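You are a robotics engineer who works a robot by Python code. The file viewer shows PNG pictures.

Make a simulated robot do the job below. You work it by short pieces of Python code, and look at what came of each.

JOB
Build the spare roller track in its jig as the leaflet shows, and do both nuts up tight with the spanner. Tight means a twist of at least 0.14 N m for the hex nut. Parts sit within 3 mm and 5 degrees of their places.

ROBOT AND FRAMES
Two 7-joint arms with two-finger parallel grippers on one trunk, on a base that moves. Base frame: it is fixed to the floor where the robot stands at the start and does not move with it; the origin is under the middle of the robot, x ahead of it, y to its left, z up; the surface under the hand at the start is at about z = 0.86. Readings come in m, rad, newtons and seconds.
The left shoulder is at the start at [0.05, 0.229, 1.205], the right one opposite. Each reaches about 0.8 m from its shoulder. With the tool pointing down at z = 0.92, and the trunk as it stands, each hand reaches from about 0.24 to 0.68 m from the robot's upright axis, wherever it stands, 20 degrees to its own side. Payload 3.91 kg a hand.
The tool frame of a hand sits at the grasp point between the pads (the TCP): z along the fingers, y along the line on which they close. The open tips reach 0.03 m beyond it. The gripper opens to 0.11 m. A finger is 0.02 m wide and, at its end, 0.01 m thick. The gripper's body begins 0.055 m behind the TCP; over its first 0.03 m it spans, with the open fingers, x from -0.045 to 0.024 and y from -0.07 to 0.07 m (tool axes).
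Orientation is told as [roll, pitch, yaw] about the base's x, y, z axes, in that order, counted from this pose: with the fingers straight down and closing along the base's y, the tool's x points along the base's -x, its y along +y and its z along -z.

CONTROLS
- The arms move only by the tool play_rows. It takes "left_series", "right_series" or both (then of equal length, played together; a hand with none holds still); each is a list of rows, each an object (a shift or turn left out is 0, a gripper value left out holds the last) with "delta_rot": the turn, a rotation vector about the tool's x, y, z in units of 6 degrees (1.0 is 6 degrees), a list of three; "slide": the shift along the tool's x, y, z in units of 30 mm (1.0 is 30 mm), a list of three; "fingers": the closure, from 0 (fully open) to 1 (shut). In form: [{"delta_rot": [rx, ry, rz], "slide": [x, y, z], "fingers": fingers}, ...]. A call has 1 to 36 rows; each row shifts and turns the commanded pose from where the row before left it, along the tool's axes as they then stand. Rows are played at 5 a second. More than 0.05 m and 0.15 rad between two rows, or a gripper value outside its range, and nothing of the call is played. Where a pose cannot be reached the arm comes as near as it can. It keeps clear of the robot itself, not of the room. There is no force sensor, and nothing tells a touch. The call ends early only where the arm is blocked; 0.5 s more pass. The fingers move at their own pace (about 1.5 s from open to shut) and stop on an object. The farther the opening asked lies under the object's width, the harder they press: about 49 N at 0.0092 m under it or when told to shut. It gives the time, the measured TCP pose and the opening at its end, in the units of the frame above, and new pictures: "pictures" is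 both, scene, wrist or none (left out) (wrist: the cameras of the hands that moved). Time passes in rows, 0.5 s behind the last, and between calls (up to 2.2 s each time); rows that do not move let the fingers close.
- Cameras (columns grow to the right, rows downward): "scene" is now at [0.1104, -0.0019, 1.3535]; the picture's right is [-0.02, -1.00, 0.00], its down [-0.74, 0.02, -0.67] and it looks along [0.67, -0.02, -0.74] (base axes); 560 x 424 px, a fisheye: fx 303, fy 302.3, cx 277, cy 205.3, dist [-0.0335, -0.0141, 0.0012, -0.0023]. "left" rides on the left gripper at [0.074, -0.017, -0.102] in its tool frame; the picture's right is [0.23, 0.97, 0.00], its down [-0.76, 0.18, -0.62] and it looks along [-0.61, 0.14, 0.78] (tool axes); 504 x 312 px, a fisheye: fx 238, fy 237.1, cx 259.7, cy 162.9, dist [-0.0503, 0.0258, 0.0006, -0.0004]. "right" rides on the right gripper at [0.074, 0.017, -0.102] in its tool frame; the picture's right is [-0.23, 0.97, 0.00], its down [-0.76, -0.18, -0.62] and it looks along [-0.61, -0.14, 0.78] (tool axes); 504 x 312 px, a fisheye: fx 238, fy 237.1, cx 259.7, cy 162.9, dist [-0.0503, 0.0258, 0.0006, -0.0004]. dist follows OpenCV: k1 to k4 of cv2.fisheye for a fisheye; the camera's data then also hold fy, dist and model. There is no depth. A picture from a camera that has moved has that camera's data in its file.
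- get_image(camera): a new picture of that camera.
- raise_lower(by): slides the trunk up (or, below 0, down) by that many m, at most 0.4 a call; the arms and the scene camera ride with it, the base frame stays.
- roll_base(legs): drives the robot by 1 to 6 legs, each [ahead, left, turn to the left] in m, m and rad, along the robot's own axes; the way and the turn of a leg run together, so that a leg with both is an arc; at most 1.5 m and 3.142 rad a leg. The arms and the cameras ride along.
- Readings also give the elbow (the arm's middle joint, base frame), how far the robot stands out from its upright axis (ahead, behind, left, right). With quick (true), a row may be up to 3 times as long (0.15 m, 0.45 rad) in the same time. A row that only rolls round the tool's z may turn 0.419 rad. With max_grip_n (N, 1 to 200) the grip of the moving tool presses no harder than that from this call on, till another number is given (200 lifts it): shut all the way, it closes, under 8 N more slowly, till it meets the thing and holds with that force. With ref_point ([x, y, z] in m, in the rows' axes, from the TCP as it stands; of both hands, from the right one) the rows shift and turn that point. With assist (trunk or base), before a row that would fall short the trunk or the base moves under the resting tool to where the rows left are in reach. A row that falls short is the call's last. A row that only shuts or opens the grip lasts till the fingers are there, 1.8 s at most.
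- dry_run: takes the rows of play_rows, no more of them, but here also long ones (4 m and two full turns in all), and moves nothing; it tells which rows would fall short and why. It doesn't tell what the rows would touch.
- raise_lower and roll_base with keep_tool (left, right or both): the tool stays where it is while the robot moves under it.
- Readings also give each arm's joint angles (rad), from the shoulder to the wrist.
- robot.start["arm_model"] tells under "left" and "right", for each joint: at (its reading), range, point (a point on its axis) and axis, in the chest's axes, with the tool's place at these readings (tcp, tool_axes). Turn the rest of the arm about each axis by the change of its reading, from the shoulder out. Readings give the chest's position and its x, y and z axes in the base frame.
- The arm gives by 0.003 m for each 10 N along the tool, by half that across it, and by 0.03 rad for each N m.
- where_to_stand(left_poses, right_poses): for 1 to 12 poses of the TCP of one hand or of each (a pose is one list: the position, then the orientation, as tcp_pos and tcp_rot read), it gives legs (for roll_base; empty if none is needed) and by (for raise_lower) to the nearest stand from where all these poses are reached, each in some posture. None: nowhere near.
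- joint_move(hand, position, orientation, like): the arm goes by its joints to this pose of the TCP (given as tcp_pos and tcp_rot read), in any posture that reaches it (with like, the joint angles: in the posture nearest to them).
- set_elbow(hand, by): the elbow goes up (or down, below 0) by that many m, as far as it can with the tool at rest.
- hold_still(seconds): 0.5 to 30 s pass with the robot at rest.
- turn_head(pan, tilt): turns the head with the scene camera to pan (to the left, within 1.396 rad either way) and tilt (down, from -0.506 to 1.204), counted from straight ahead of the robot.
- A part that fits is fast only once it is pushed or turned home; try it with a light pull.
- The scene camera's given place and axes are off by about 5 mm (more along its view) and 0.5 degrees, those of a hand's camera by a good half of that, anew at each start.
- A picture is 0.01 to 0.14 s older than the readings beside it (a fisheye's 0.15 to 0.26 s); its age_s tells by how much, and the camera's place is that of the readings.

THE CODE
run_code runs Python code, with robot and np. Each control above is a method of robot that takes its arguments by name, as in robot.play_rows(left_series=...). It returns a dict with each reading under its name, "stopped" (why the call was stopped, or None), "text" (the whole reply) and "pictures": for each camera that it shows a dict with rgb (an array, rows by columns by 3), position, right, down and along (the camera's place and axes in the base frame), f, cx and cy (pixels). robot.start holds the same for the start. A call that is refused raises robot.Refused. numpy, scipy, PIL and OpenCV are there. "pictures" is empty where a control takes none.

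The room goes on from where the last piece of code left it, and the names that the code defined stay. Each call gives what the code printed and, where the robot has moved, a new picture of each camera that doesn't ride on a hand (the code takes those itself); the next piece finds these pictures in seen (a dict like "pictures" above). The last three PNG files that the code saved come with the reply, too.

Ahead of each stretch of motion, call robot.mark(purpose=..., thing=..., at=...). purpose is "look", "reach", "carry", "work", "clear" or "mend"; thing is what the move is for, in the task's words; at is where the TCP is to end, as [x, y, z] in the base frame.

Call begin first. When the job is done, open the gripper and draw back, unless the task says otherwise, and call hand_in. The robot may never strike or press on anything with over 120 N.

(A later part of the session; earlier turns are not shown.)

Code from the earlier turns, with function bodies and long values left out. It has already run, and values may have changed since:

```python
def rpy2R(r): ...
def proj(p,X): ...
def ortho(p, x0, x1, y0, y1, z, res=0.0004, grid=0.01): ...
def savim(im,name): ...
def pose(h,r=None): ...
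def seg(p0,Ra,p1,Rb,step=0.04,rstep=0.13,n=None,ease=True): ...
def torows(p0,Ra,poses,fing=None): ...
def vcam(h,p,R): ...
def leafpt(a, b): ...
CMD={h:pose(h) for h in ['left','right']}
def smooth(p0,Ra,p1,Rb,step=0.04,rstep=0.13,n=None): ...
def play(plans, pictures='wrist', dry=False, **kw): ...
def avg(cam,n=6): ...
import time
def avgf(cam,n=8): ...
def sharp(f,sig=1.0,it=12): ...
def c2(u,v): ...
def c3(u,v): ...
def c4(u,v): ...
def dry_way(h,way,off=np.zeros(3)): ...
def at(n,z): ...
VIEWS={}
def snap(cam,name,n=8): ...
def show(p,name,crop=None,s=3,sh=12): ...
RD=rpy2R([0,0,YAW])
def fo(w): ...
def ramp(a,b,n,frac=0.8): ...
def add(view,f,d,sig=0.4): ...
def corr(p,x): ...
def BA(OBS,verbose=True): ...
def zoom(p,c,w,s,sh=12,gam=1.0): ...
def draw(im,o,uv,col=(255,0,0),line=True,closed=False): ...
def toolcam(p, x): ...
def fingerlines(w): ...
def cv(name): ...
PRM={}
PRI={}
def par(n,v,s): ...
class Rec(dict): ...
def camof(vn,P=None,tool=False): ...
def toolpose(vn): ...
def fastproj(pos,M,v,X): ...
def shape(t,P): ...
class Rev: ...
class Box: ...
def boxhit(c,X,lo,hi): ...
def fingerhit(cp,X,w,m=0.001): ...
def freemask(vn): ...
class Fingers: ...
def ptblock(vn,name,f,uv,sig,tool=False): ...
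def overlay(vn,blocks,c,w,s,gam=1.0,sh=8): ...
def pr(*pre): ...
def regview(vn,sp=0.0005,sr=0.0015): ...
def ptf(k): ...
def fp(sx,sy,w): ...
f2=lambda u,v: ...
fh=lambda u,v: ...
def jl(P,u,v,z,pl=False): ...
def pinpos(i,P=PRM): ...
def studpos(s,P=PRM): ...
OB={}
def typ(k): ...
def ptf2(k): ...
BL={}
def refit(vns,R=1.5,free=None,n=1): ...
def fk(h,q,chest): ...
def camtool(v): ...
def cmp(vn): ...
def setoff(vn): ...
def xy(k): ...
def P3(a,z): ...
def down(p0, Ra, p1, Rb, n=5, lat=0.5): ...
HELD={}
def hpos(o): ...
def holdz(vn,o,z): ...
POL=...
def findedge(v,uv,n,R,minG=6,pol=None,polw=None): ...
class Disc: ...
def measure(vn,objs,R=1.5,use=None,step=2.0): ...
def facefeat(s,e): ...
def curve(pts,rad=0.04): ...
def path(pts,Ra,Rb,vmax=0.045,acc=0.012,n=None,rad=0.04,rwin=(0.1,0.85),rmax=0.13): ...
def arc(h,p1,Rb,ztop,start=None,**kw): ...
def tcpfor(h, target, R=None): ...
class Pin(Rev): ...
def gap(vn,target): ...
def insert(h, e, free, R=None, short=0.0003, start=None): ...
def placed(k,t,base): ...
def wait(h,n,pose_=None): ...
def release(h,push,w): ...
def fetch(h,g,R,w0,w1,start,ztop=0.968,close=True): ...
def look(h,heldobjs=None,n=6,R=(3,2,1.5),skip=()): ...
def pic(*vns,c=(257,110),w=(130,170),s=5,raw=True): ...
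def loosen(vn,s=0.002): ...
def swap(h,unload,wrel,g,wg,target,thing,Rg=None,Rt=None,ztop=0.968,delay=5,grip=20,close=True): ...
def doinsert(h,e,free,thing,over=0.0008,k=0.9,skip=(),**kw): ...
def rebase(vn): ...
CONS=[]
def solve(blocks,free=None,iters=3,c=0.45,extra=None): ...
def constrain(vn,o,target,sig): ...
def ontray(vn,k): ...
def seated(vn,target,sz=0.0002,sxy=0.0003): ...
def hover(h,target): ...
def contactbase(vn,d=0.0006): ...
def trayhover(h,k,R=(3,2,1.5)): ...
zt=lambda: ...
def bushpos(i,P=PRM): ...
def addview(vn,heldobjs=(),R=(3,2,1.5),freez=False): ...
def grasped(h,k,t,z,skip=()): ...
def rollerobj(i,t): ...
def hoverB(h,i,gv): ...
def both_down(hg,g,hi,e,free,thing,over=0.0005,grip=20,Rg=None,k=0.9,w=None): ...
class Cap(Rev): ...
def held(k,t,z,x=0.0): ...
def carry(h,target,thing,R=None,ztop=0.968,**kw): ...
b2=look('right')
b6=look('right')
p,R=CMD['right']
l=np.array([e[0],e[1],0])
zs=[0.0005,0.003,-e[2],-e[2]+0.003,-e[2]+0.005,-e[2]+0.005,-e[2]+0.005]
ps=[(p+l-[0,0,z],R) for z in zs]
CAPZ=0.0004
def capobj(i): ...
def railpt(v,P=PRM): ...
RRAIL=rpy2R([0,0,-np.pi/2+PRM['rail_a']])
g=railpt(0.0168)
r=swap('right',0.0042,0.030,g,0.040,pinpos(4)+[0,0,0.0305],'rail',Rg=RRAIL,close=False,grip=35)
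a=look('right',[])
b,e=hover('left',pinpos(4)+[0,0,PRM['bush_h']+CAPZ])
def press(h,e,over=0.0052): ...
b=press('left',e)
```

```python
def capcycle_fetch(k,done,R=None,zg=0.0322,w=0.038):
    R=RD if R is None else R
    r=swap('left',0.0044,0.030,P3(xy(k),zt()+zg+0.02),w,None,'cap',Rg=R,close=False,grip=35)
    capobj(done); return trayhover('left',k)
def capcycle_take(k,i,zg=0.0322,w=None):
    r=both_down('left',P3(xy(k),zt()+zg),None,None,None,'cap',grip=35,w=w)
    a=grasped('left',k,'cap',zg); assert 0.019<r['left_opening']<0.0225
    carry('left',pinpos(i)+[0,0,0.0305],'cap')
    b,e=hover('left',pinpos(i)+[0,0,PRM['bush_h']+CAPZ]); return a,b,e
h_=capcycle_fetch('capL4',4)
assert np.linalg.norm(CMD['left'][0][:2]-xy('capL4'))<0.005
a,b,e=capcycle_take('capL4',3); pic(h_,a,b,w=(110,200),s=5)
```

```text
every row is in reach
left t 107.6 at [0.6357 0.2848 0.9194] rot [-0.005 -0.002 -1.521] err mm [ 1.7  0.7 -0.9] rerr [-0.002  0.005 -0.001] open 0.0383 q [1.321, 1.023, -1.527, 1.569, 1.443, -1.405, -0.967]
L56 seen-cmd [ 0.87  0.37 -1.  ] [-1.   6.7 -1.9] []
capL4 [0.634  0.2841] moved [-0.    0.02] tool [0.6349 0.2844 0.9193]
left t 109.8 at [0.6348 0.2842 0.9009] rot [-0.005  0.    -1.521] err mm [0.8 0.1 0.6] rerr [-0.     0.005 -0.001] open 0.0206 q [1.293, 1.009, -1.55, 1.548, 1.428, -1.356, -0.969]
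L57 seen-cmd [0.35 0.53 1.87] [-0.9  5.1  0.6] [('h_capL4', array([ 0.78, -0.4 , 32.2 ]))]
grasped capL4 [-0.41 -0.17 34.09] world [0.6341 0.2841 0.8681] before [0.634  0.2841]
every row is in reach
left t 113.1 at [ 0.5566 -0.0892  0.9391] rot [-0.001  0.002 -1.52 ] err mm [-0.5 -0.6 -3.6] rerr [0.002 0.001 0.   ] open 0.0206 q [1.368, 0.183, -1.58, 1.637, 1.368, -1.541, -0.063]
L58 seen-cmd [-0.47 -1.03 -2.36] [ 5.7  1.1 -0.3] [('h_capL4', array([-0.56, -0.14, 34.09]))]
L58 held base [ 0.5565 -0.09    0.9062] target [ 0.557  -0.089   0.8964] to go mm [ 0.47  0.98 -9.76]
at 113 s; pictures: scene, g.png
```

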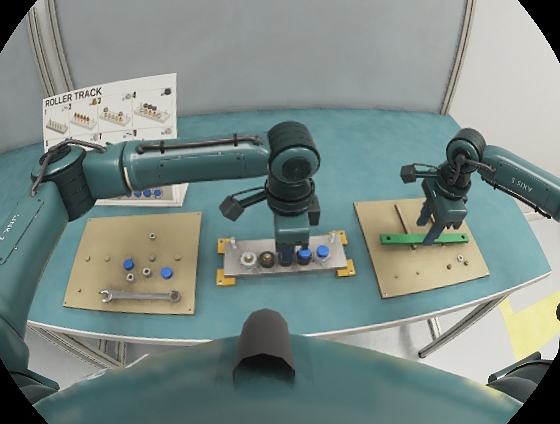

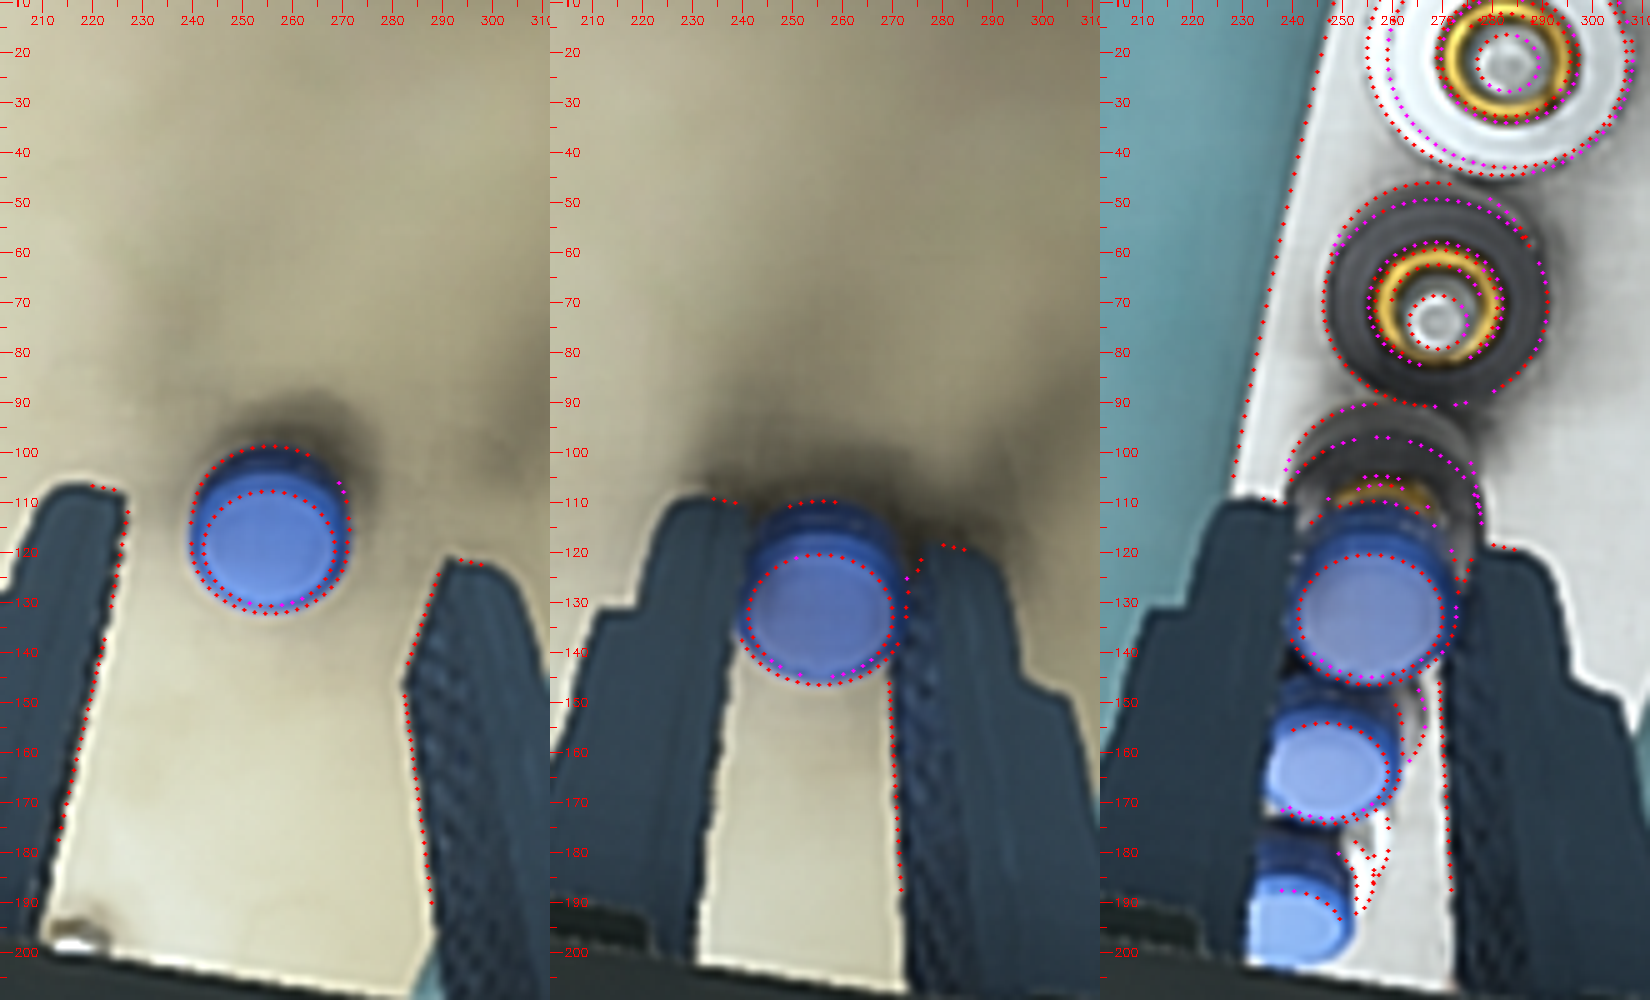

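```python
b=press('left',e); gap(b,pinpos(3)+[0,0,PRM['bush_h']+CAPZ]); pic(b,w=(170,200))
ims=[ortho(camof(v)|{'rgb':sharp(VIEWS[v]['flt'],1.0,8)},0.45,0.60,0.11,0.29,zt()+0.004,0.00025,0.01) for v in ['S2','L14','L43','L7']]
savim(np.vstack([np.hstack(ims[:2]),np.hstack(ims[2:])]),'o.png')
print(xy('capL2'),xy('capL1'),xy('sp1'),xy('sp2'))
```

```text
left t 114.6 at [ 0.5574 -0.0872  0.931 ] rot [-0.003  0.002 -1.52 ] err mm [0.3 1.5 5.7] rerr [0.002 0.003 0.   ] open 0.0206 q [1.349, 0.182, -1.59, 1.621, 1.354, -1.527, -0.075]
[0.1505, -0.0598, 1.2057]
L59 seen-cmd [ 0.32 -0.19  5.01] [ 4.4  3.4 -0.1] [('h_capL4', array([-0.63, -0.15, 34.09]))]
L59 held base [ 0.5572 -0.0894  0.8962] target [ 0.557  -0.089   0.8964] to go mm [-0.19  0.4   0.19]
[0.5483 0.2267] [0.5331 0.1381] [0.5308 0.1783] [0.5158 0.2116]
at 115 s; pictures: scene, g.png, o.png
```

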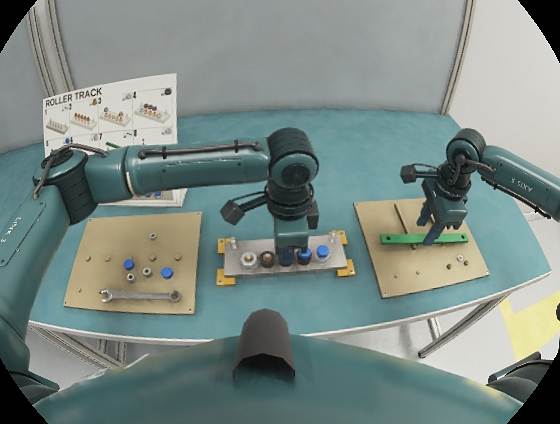

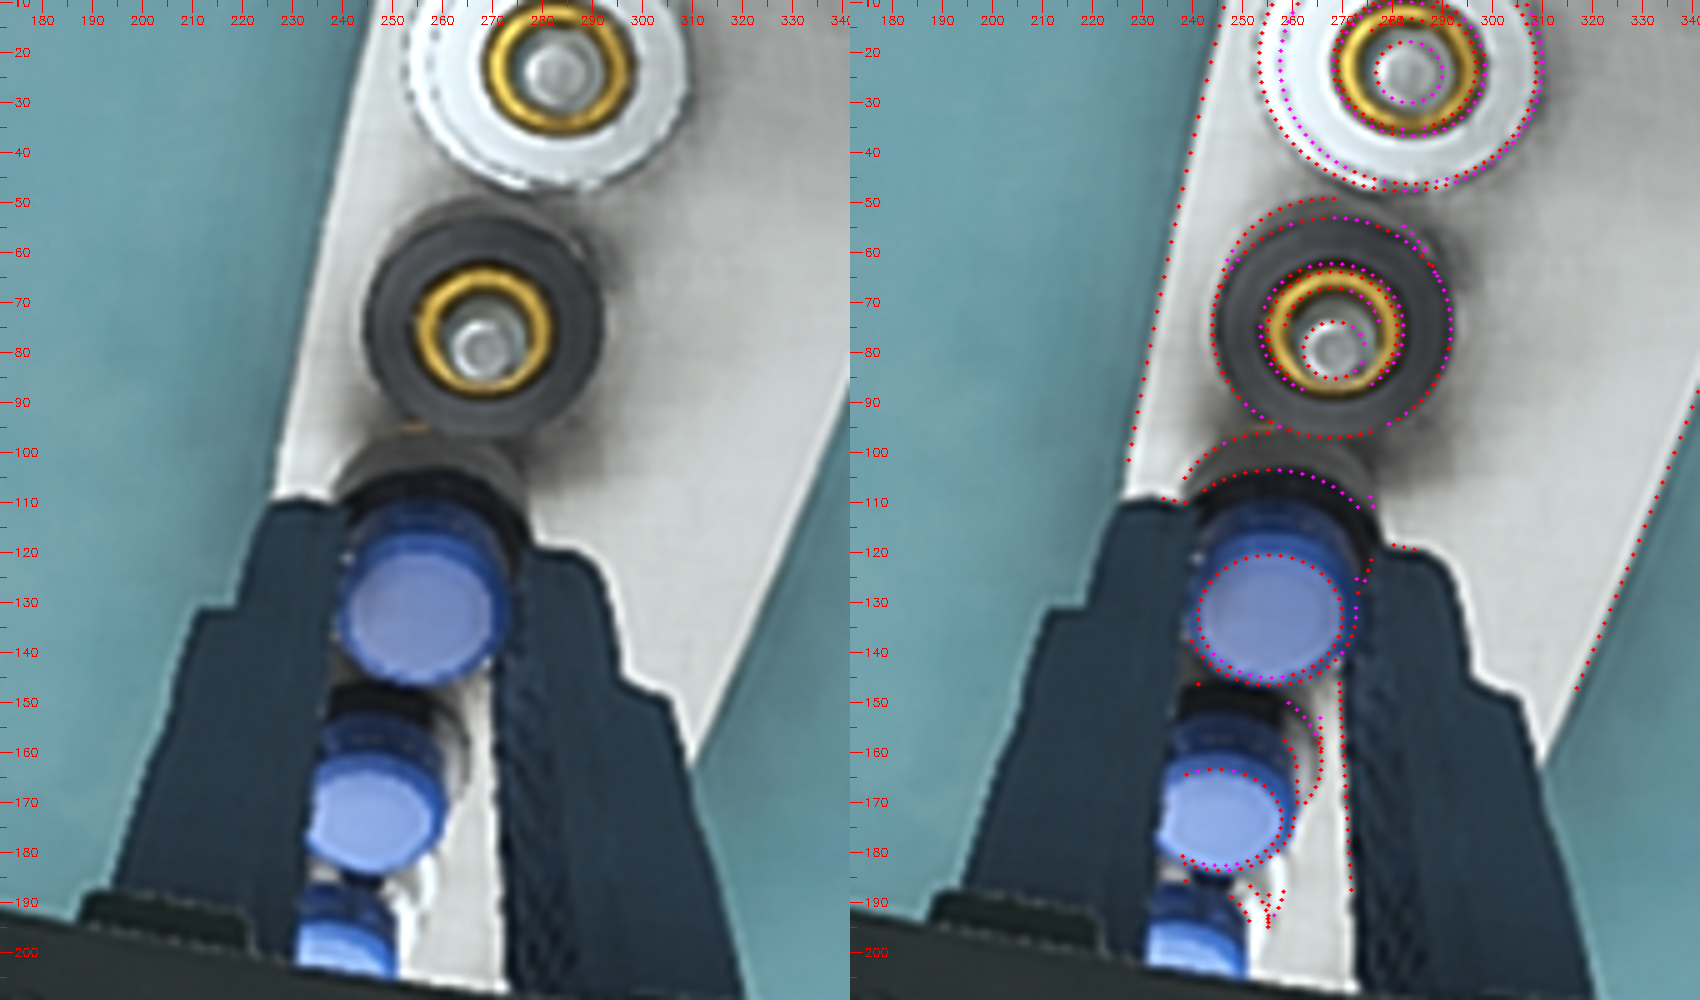

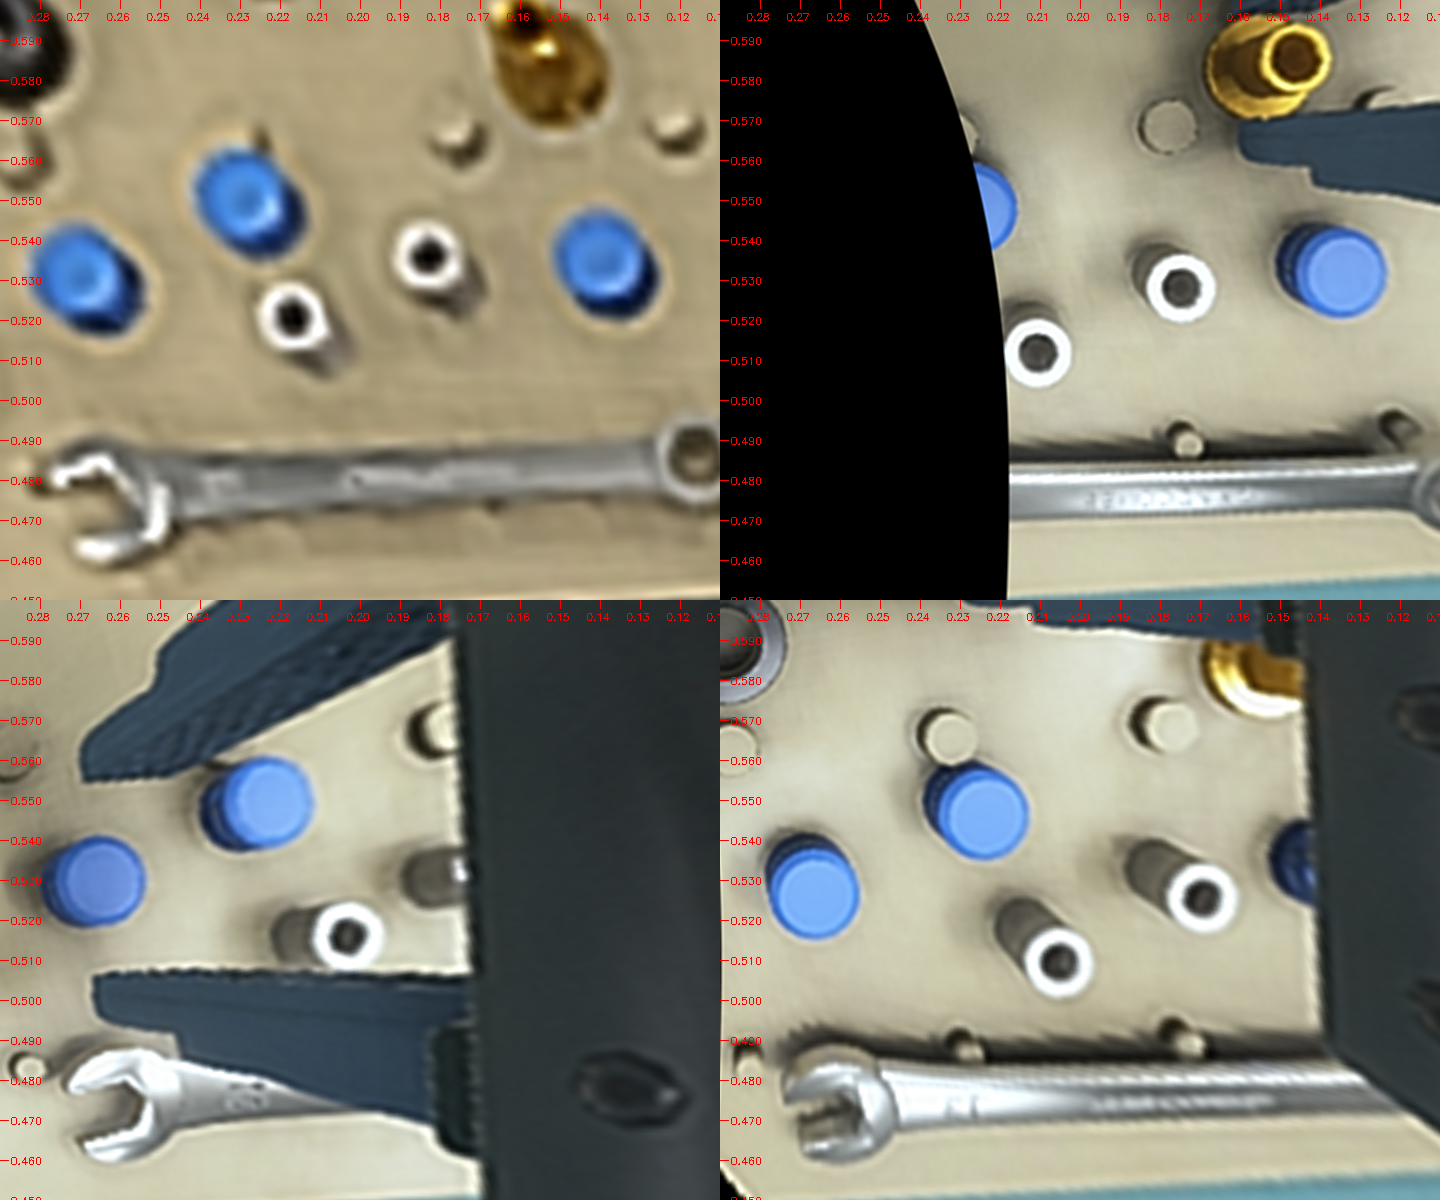

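```python
RC=rpy2R([0,0,np.radians(-149)])
h_=capcycle_fetch('capL2',3,R=RC,w=0.036); pic(h_,c=(252,110),w=(400,210),s=2)
savim(overlay(h_,BL[h_],(252,105),(400,210),4),'g.png')
```

```text
every row is in reach
left t 118.5 at [0.5489 0.2283 0.9209] rot [-0.001  0.    -2.597] err mm [0.6 1.6 0.6] rerr [0.001 0.001 0.004] open 0.0358 q [1.326, 1.133, -1.6, 1.991, 1.37, -1.388, -1.721]
L60 seen-cmd [0.84 1.24 1.48] [4.5 0.3 0.2] []
capL2 [0.5483 0.2267] moved [0.   0.03] tool [0.5491 0.2279 0.9218]
at 119 s; pictures: scene, g.png
```

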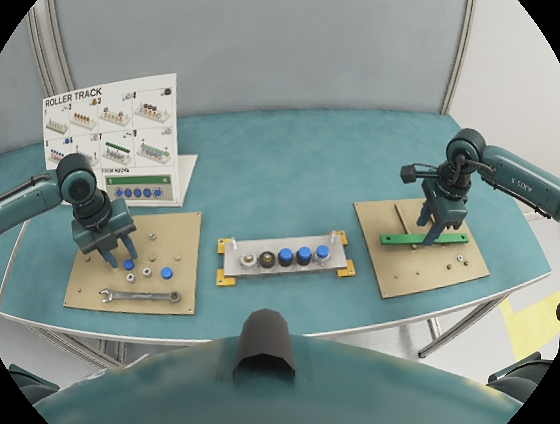

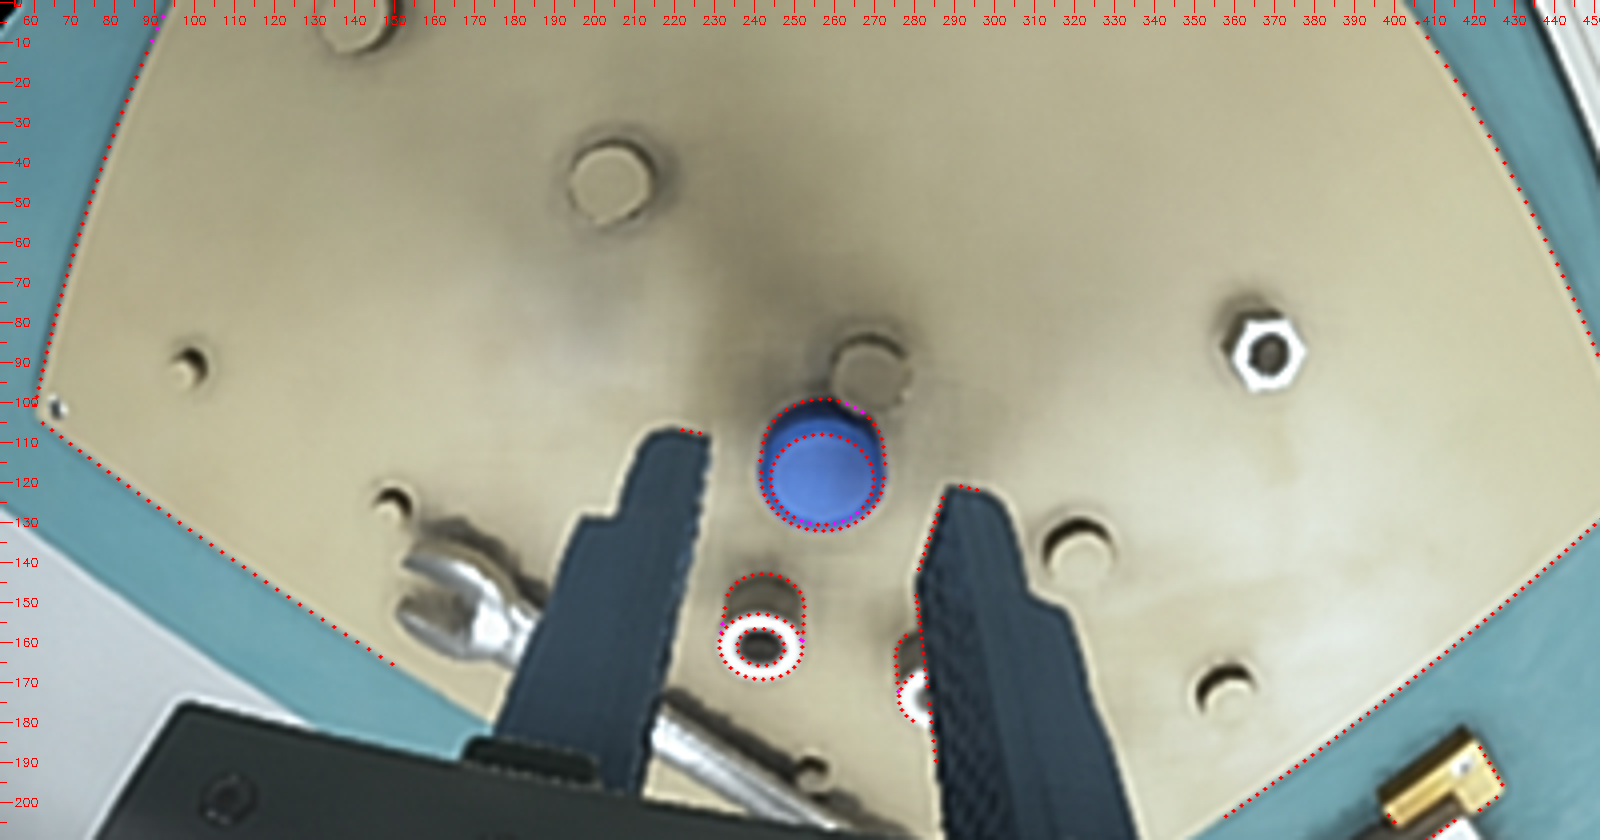

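```python
def ontray(vn,k):
    o=VIEWS[vn]['held'][0]; PRI[o.name+'_z']=(PRM[o.name+'_z'],0.005)
    tgt=lambda P:np.array([P[k+'_x'],P[k+'_y'],P['ztray']])
    constrain(vn,o,tgt,[0.0003,0.003,0.0001]); c=CONS[-1]; f0=c['f']; Rt=VIEWS[vn]['cmd'][1]
    c['f']=lambda:Rt.T@f0()
a,b,e=capcycle_take('capL2',2); pic(a,b,w=(160,200),s=5)
```

```text
left t 120.8 at [0.5491 0.2267 0.8983] rot [-0.002  0.    -2.599] err mm [ 0.8  0.  -2. ] rerr [0.002 0.001 0.002] open 0.0207 q [1.283, 1.114, -1.618, 1.967, 1.33, -1.344, -1.714]
L61 seen-cmd [ 0.56 -1.   -0.63] [ 4.5  2.8 -0.6] [('h_capL2', array([-0.28, -0.04, 32.2 ]))]
grasped capL2 [ 0.12 -0.08 31.59] world [0.5488 0.226  0.8681] before [0.5483 0.2267]
every row is in reach
left t 124.1 at [ 0.5548 -0.0552  0.9388] rot [ 0.    0.   -1.52] err mm [-0.5  0.4 -1.4] rerr [-0.  0. -0.] open 0.0207 q [1.379, 0.291, -1.587, 1.731, 1.377, -1.527, -0.077]
L62 seen-cmd [ 0.19 -0.59 -0.58] [ 1.  -0.5 -1. ] [('h_capL2', array([-0.02, -0.13, 31.59]))]
L62 held base [ 0.5553 -0.0562  0.908 ] target [ 0.5552 -0.0555  0.8964] to go mm [ -0.16   0.7  -11.55]
at 124 s; pictures: scene, g.png
```

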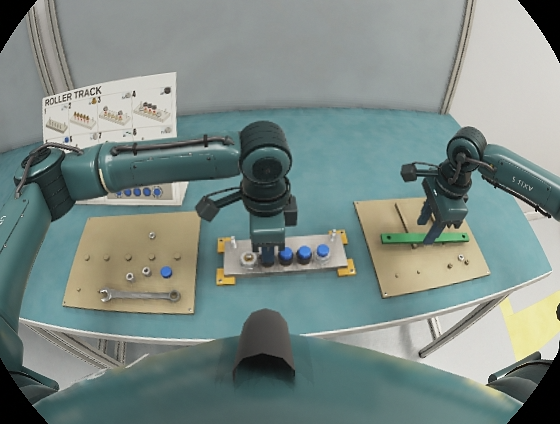

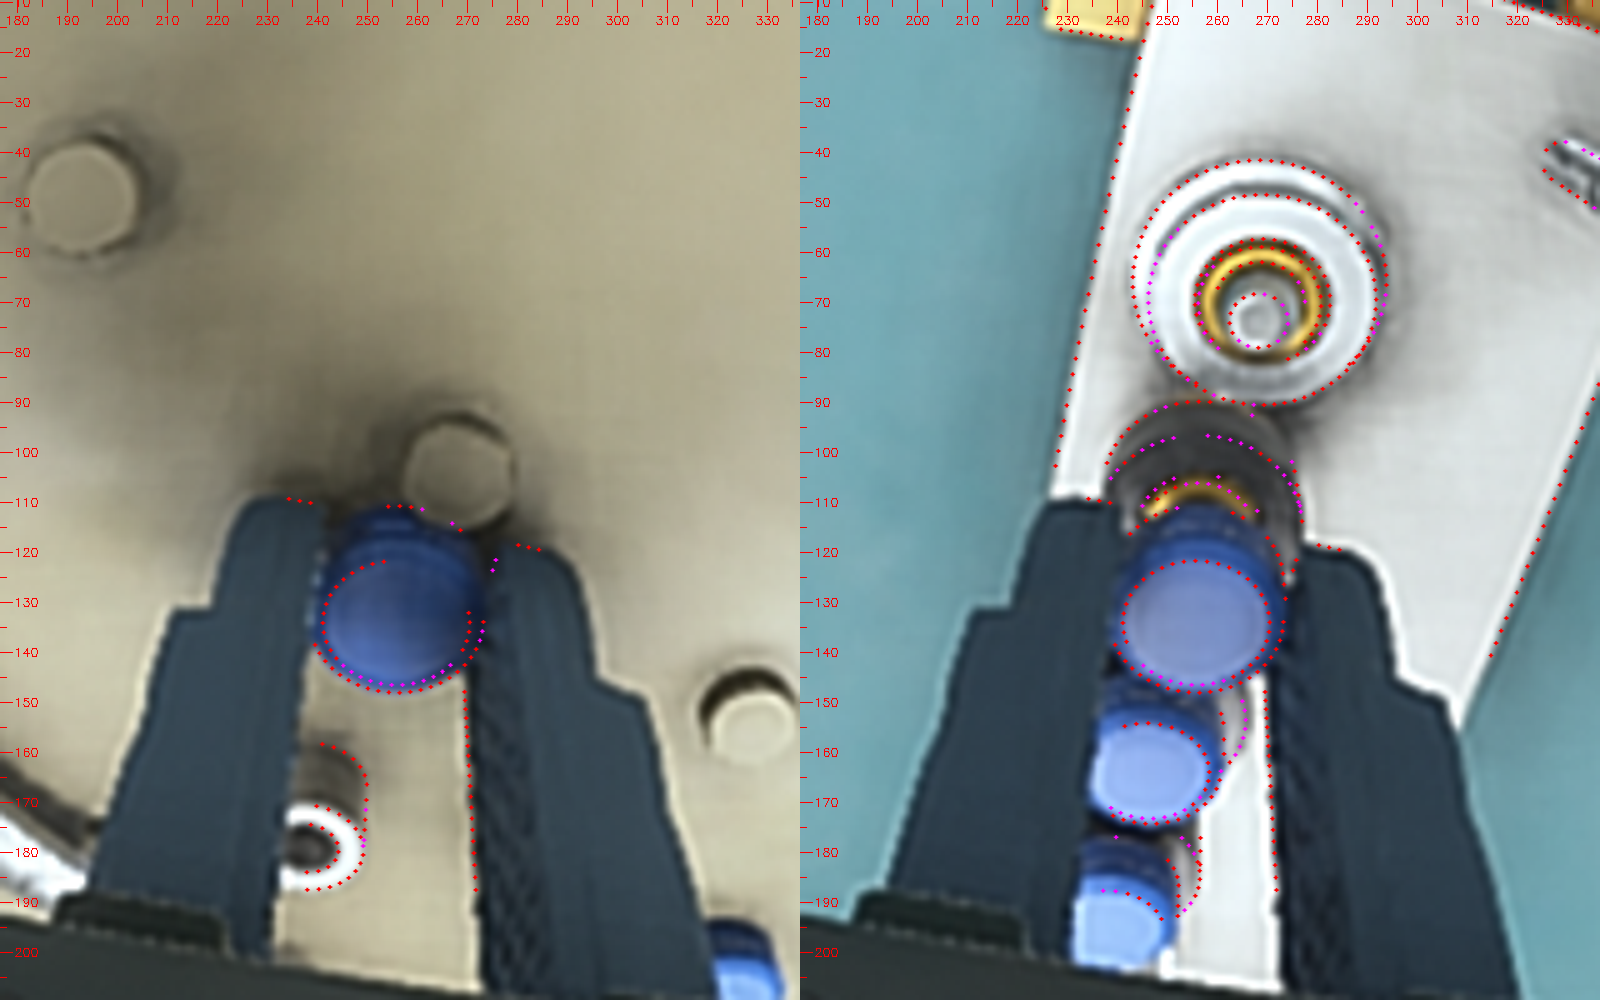

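```python
b0=press('left',e); g_=gap(b0,pinpos(2)+[0,0,PRM['bush_h']+CAPZ])
assert np.abs(g_).max()<0.0008
h_=capcycle_fetch('capL1',2,w=0.035)
assert np.linalg.norm(CMD['left'][0][:2]-xy('capL1'))<0.004
a,b,e=capcycle_take('capL1',1); pic(b0,a,b,w=(110,200),s=5)
```

```text
left t 125.6 at [ 0.555  -0.0544  0.9278] rot [ 0.004 -0.003 -1.52 ] err mm [-0.3  1.2  5. ] rerr [-0.003 -0.004  0.   ] open 0.0207 q [1.358, 0.291, -1.6, 1.724, 1.353, -1.511, -0.079]
[0.1508, -0.0592, 1.2032]
L63 seen-cmd [-0.2  -0.17  5.14] [ 1.6 -3.3 -1. ] [('h_capL2', array([-0.15, -0.18, 31.59]))]
L63 held base [ 0.5551 -0.0558  0.8964] target [ 0.5552 -0.0555  0.8964] to go mm [0.13 0.36 0.06]
every row is in reach
left t 128.9 at [0.531  0.1398 0.9202] rot [ 0.003 -0.003 -1.52 ] err mm [-2.1  1.7 -0.1] rerr [-0.003 -0.003  0.   ] open 0.0347 q [1.342, 0.927, -1.616, 2.079, 1.337, -1.436, -0.351]
L64 seen-cmd [-1.27  1.15  0.95] [-2.3 -1.6 -0.8] []
capL1 [0.5331 0.1381] moved [0.05 0.  ] tool [0.5318 0.1392 0.9213]
left t 131.3 at [0.5325 0.1383 0.8992] rot [ 0.004 -0.003 -1.52 ] err mm [-0.6  0.2 -1.1] rerr [-0.003 -0.004  0.   ] open 0.0206 q [1.3, 0.913, -1.637, 2.051, 1.29, -1.398, -0.354]
L65 seen-cmd [-0.31  0.42 -0.64] [-1.7 -3.   1.2] [('h_capL1', array([-0.91, -0.13, 32.2 ]))]
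grasped capL1 [-0.47 -0.23 31.55] world [0.5327 0.138  0.8681] before [0.5331 0.1381]
every row is in reach
left t 133.8 at [ 0.5531 -0.021   0.9386] rot [ 0.001  0.002 -1.52 ] err mm [-0.5  0.5 -1.5] rerr [ 0.002 -0.001 -0.   ] open 0.0206 q [1.36, 0.4, -1.578, 1.813, 1.361, -1.532, -0.101]
L66 seen-cmd [-0.86 -0.47 -1.27] [ 3.6  0.9 -1. ] [('h_capL1', array([-0.62, -0.22, 31.55]))]
L66 held base [ 0.5525 -0.0225  0.9073] target [ 0.5534 -0.022   0.8964] to go mm [  0.86   0.5  -10.86]
at 134 s; pictures: scene, g.png
```

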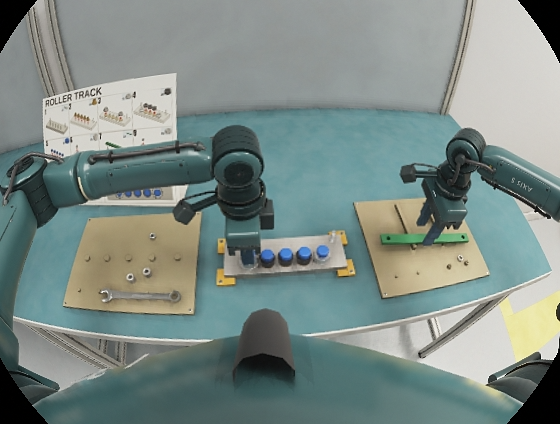

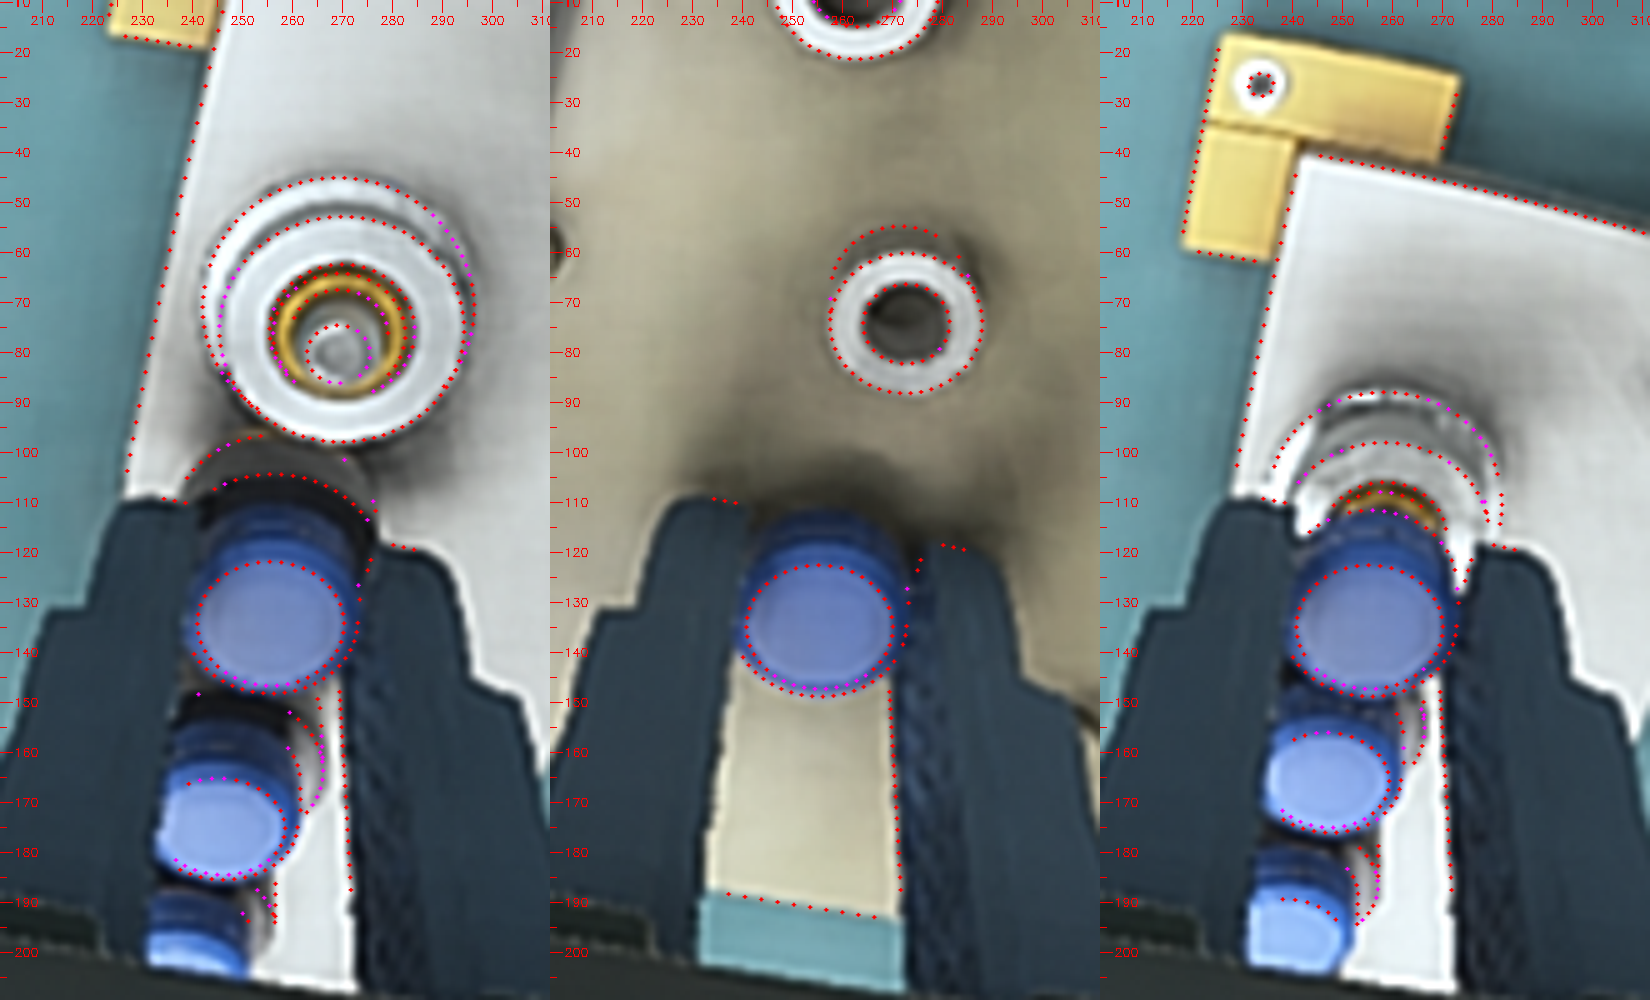

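```python
b0=press('left',e); g_=gap(b0,pinpos(1)+[0,0,PRM['bush_h']+CAPZ]); LP=b0
ims=[]
for vn,s in [('L19',1),('L21',1),('L66',1),('L12',1),('R7',-1),('R15',-1),('R44',-1),('R46',-1)]:
    c=camof(vn); u=proj(c,studpos(s)+[0,0,0.017])[0]; im,o=zoom(VIEWS[vn],u,(44,48),9,sh=10); im=np.ascontiguousarray(im)
    t=np.linspace(0,2*np.pi,30)
    for z in(0,PRM['stud_h']): draw(im,o,proj(c,studpos(s)+np.stack([0.003*np.cos(t),0.003*np.sin(t),0*t+z],1)))
    ims.append(im)
savim(np.vstack([np.hstack(ims[:4]),np.hstack(ims[4:])]),'g.png'); pr('stud','sp_')
```

```text
left t 135.3 at [ 0.554  -0.0216  0.9272] rot [ 0.001  0.    -1.52 ] err mm [ 0.5 -0.1  4.4] rerr [ 0.    -0.001 -0.   ] open 0.0206 q [1.34, 0.396, -1.588, 1.796, 1.342, -1.517, -0.113]
[0.1505, -0.0596, 1.2057]
L67 seen-cmd [0.52 0.15 5.19] [ 2.4  0.8 -0.8] [('h_capL1', array([-0.65, -0.22, 31.55]))]
L67 held base [ 0.5538 -0.0219  0.8964] target [ 0.5534 -0.022   0.8964] to go mm [-0.43 -0.04  0.01]
stud_r 3.07(0.03)  stud_h 33.65(0.24)  stud_c 1.00(0.00)  stud_u 21.37(0.08)  stud_v 94.92(0.09)  stud_rt 2.00(0.00)
sp_r 7.83(0.03)  sp_h 13.44(0.11)  sp_ri 4.44(0.04)
at 135 s; pictures: scene, g.png
```

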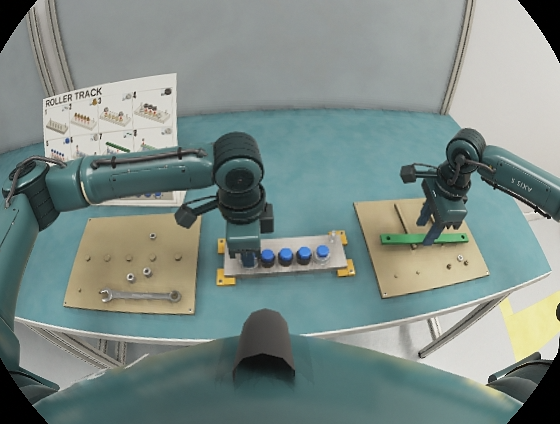

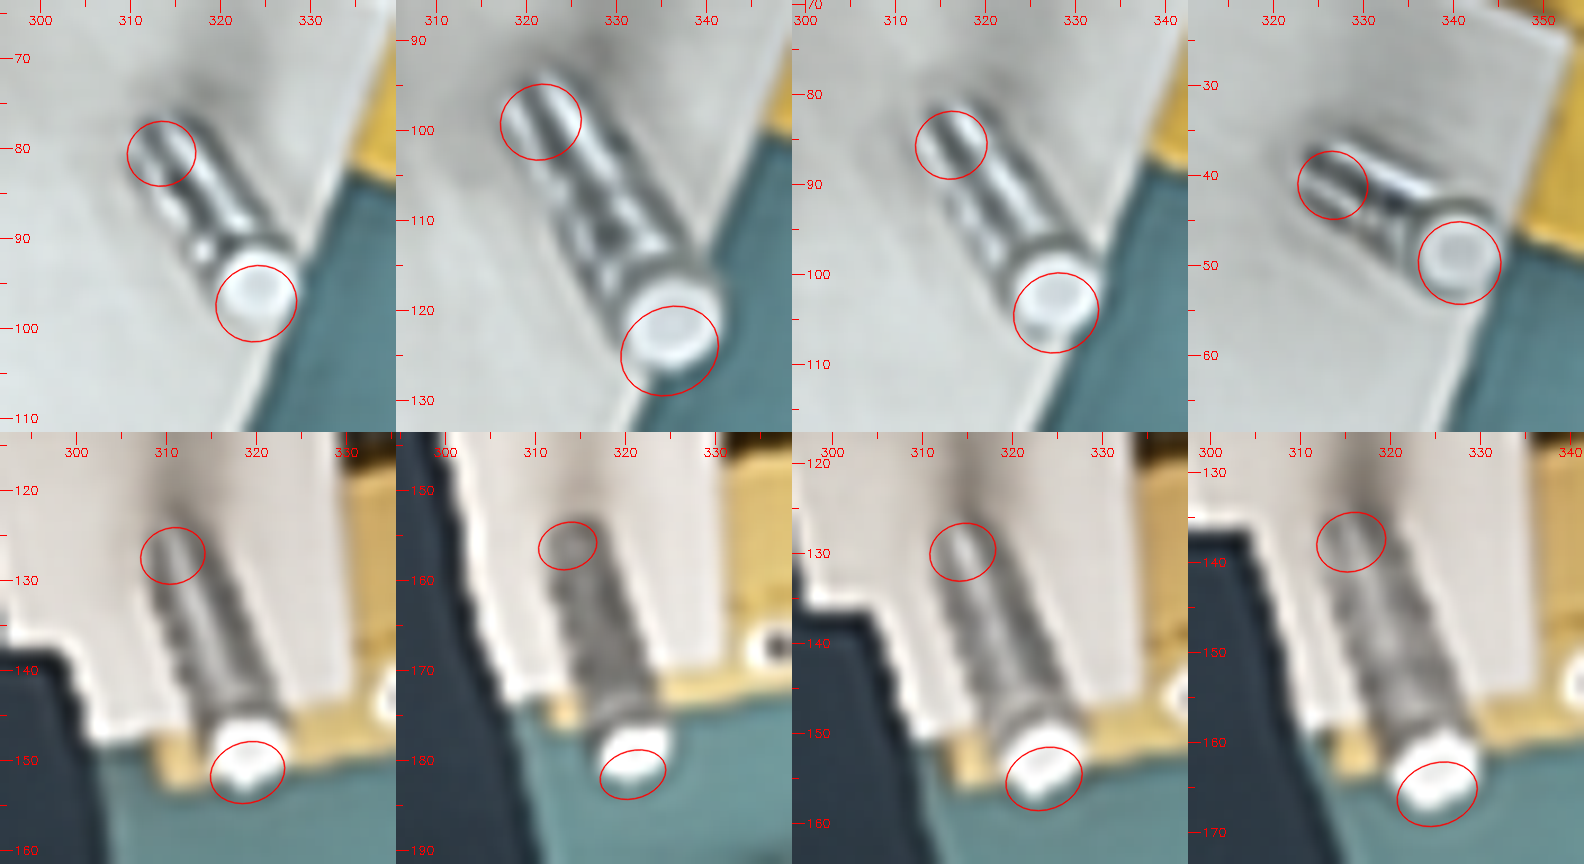

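```python
for n in('studL','studR'): OB[n].__class__=Pin
POL[('stud','face')]=-1
par('stud_r',0.0038,0.0005); par('stud_h',0.0313,0.002); par('stud_rt',0.0027,0.001); PRM['stud_u']=0.0219; PRM['stud_c']=0.0013
for vn,v in VIEWS.items():
    if v['cam']=='scene' or vn in('L0','R1','R2'):
        v['skip']=list(v.get('skip',[]))+['studL','studR']
        if vn in BL: BL[vn]=[b_ for b_ in BL[vn] if not b_['ob'].name.startswith('stud')]
sv_=[vn for vn in BL if any(b_['ob'].name.startswith('stud') for b_ in BL[vn])]; print(sv_)
for it in range(3):
    for vn in sv_:
        BL[vn]=[b_ for b_ in BL[vn] if not b_['ob'].name.startswith('stud')]+measure(vn,VIEWS[vn]['objs'],1.25,use=['studL','studR'])
    solve([b_ for vn in sv_ for b_ in BL[vn] if b_['ob'].name.startswith('stud')],free=lambda k:k.startswith('stud'))
t0=time.time(); refit([],1.25); print(time.time()-t0)
pr('stud','sp','pin_','pl_','K','z','rail_')
ims=[]
for vn,s in [('L19',1),('L21',1),('L66',1),('L12',1),('R7',-1),('R15',-1),('R44',-1),('R46',-1)]:
    u=proj(camof(vn),studpos(s)+[0,0,0.017])[0]; ims.append(overlay(vn,BL[vn],u,(44,48),9))
savim(np.vstack([np.hstack(ims[:4]),np.hstack(ims[4:])]),'g.png')
savim(np.hstack([zoom(VIEWS['R3'],(335,95),(50,50),14)[0],zoom(VIEWS['R4'],(365,130),(50,50),14)[0]]),'h.png')
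```

```text
['L5', 'L6', 'R7', 'L12', 'L13', 'L19', 'L21', 'L28', 'L30', 'L36', 'L38', 'L41', 'L42', 'R44', 'R46', 'R47', 'R48', 'R49', 'R50', 'R51', 'R52', 'L58', 'L59', 'L60', 'L61', 'L62', 'L63', 'L66', 'L67']
7.813861131668091
stud_r 3.75(0.03)  stud_h 31.03(0.13)  stud_c 1.30(0.00)  stud_u 22.15(0.05)  stud_v 95.13(0.08)  stud_rt 3.00(0.03)
sp_r 7.81(0.02)  sp_h 13.48(0.08)  sp_ri 4.46(0.03)  sp1_x 530.71(0.25)  sp1_y 178.31(0.21)  sp2_x 515.68(0.26)  sp2_y 211.67(0.22)
pin_r 5.02(0.03)  pin_h 24.32(0.09)  pin_c 1.20(0.00)  pin_u -16.06(0.03)  pin_v -0.25(0.05)  pin_p 33.49(0.03)  pin_rt 3.48(0.01)
pl_hx 37.58(0.03)  pl_hy 114.68(0.09)  pl_x -0.09(0.03)  pl_y 0.14(0.05)  pl_a -1.68(0.27)
K5_dz 1.22(0.16)  K4_dz 1.15(0.17)  K3_dz 1.11(0.17)  K2_dz 1.06(0.18)
zt 860.00(5.00)  ztray 867.95(0.56)  zplate 877.99(0.56)  zblk 867.80(0.56)  zrail 885.47(0.57)
rail_x 589.26(0.28)  rail_y -393.92(0.30)  rail_a -58.30(0.98)  rail_hx 10.88(0.06)  rail_hy 110.03(0.14)  rail_t 6.00(2.00)  rail_ri 4.53(0.04)
at 135 s; pictures: g.png, h.png
```

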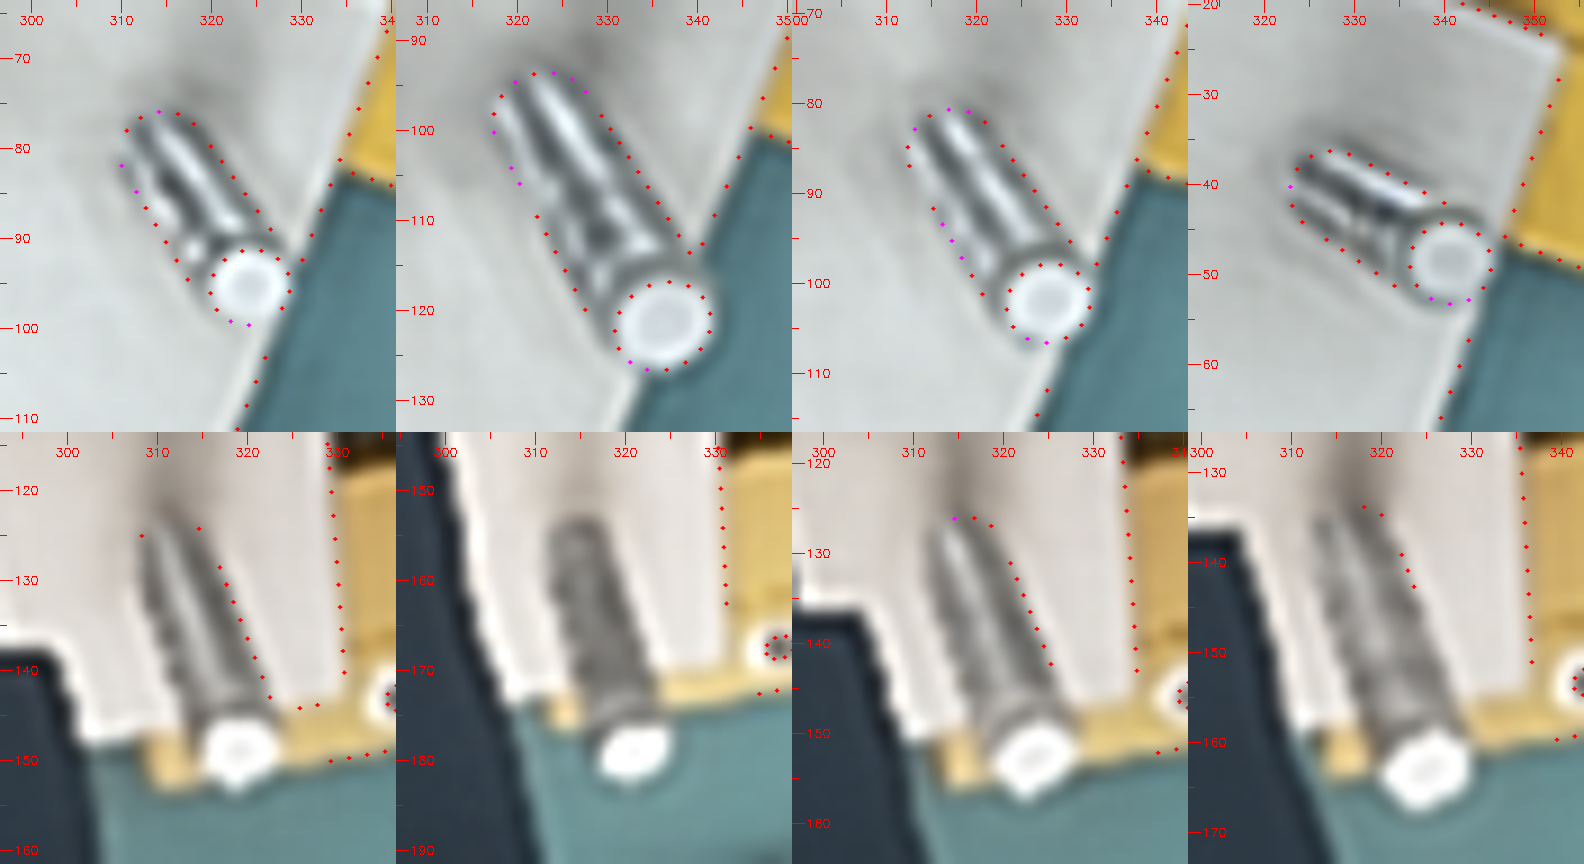

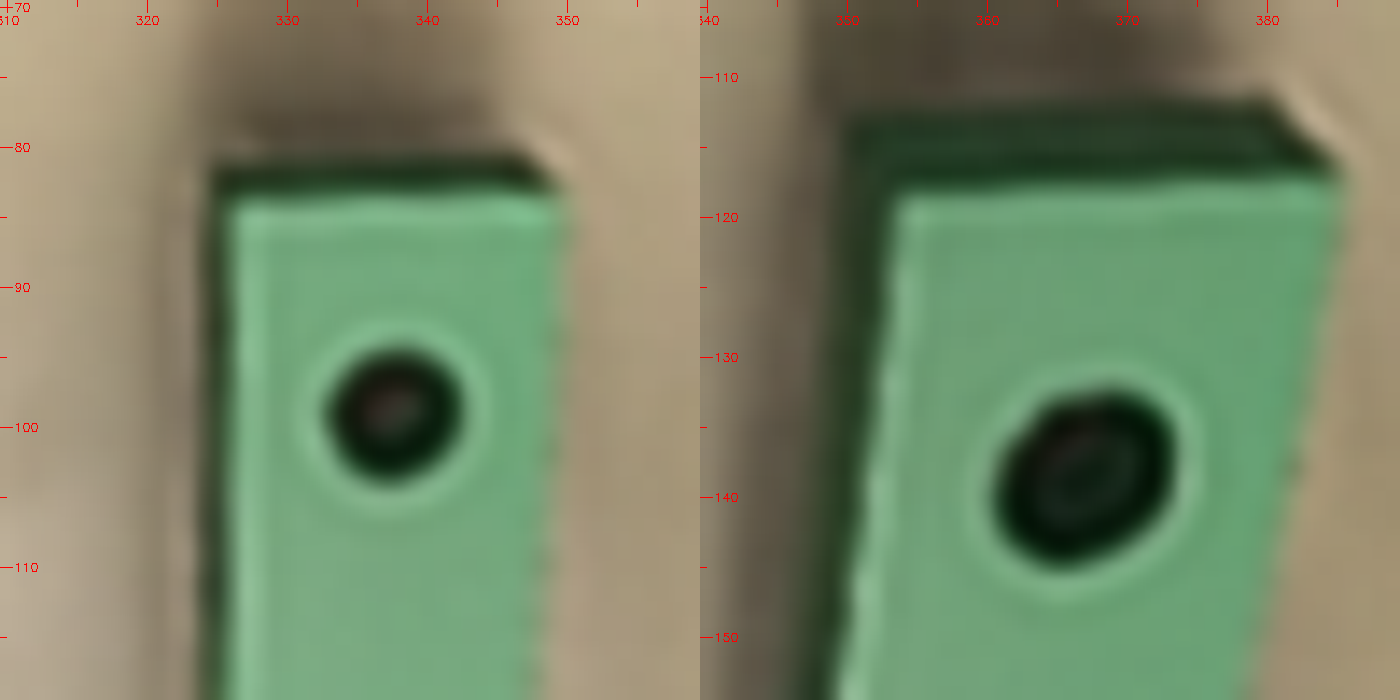

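```python
c=camof('R4'); 
for t in(0.006,0.007,0.008,0.009): print(t,proj(c,OB['rail'].loc(PRM,np.array([[0,PRM['rail_hy'],PRM['zrail']-t]]))),proj(camof('R3'),OB['rail'].loc(PRM,np.array([[0,PRM['rail_hy'],PRM['zrail']-t]]))))
r=swap('left',0.0044,0.030,P3(xy('sp1'),zt()+0.0338+0.02),0.027,None,'spacer',close=False,grip=20)
capobj(1); PRM['K1_dz']=0.001
h_=trayhover('left','sp1'); pic(h_,w=(170,200))
```

```text
0.006 [[366.5806 113.1149]] [[336.2501  81.293 ]]
0.007 [[365.99   112.3722]] [[335.9314  80.9278]]
0.008 [[365.4047 111.6383]] [[335.6151  80.566 ]]
0.009 [[364.8247 110.9131]] [[335.3013  80.2073]]
every row is in reach
left t 138.4 at [0.5329 0.1783 0.9214] rot [-0.001  0.    -1.52 ] err mm [ 2.2 -0.  -0.4] rerr [-0.     0.001 -0.   ] open 0.0296 q [1.297, 1.037, -1.573, 2.073, 1.333, -1.431, -0.469]
L68 seen-cmd [ 2.15 -0.05  0.54] [ 1.4  2.1 -0.1] []
sp1 [0.5307 0.1783] moved [ 0. -0.] tool [0.5329 0.1783 0.9223]
at 138 s; pictures: scene, g.png
```

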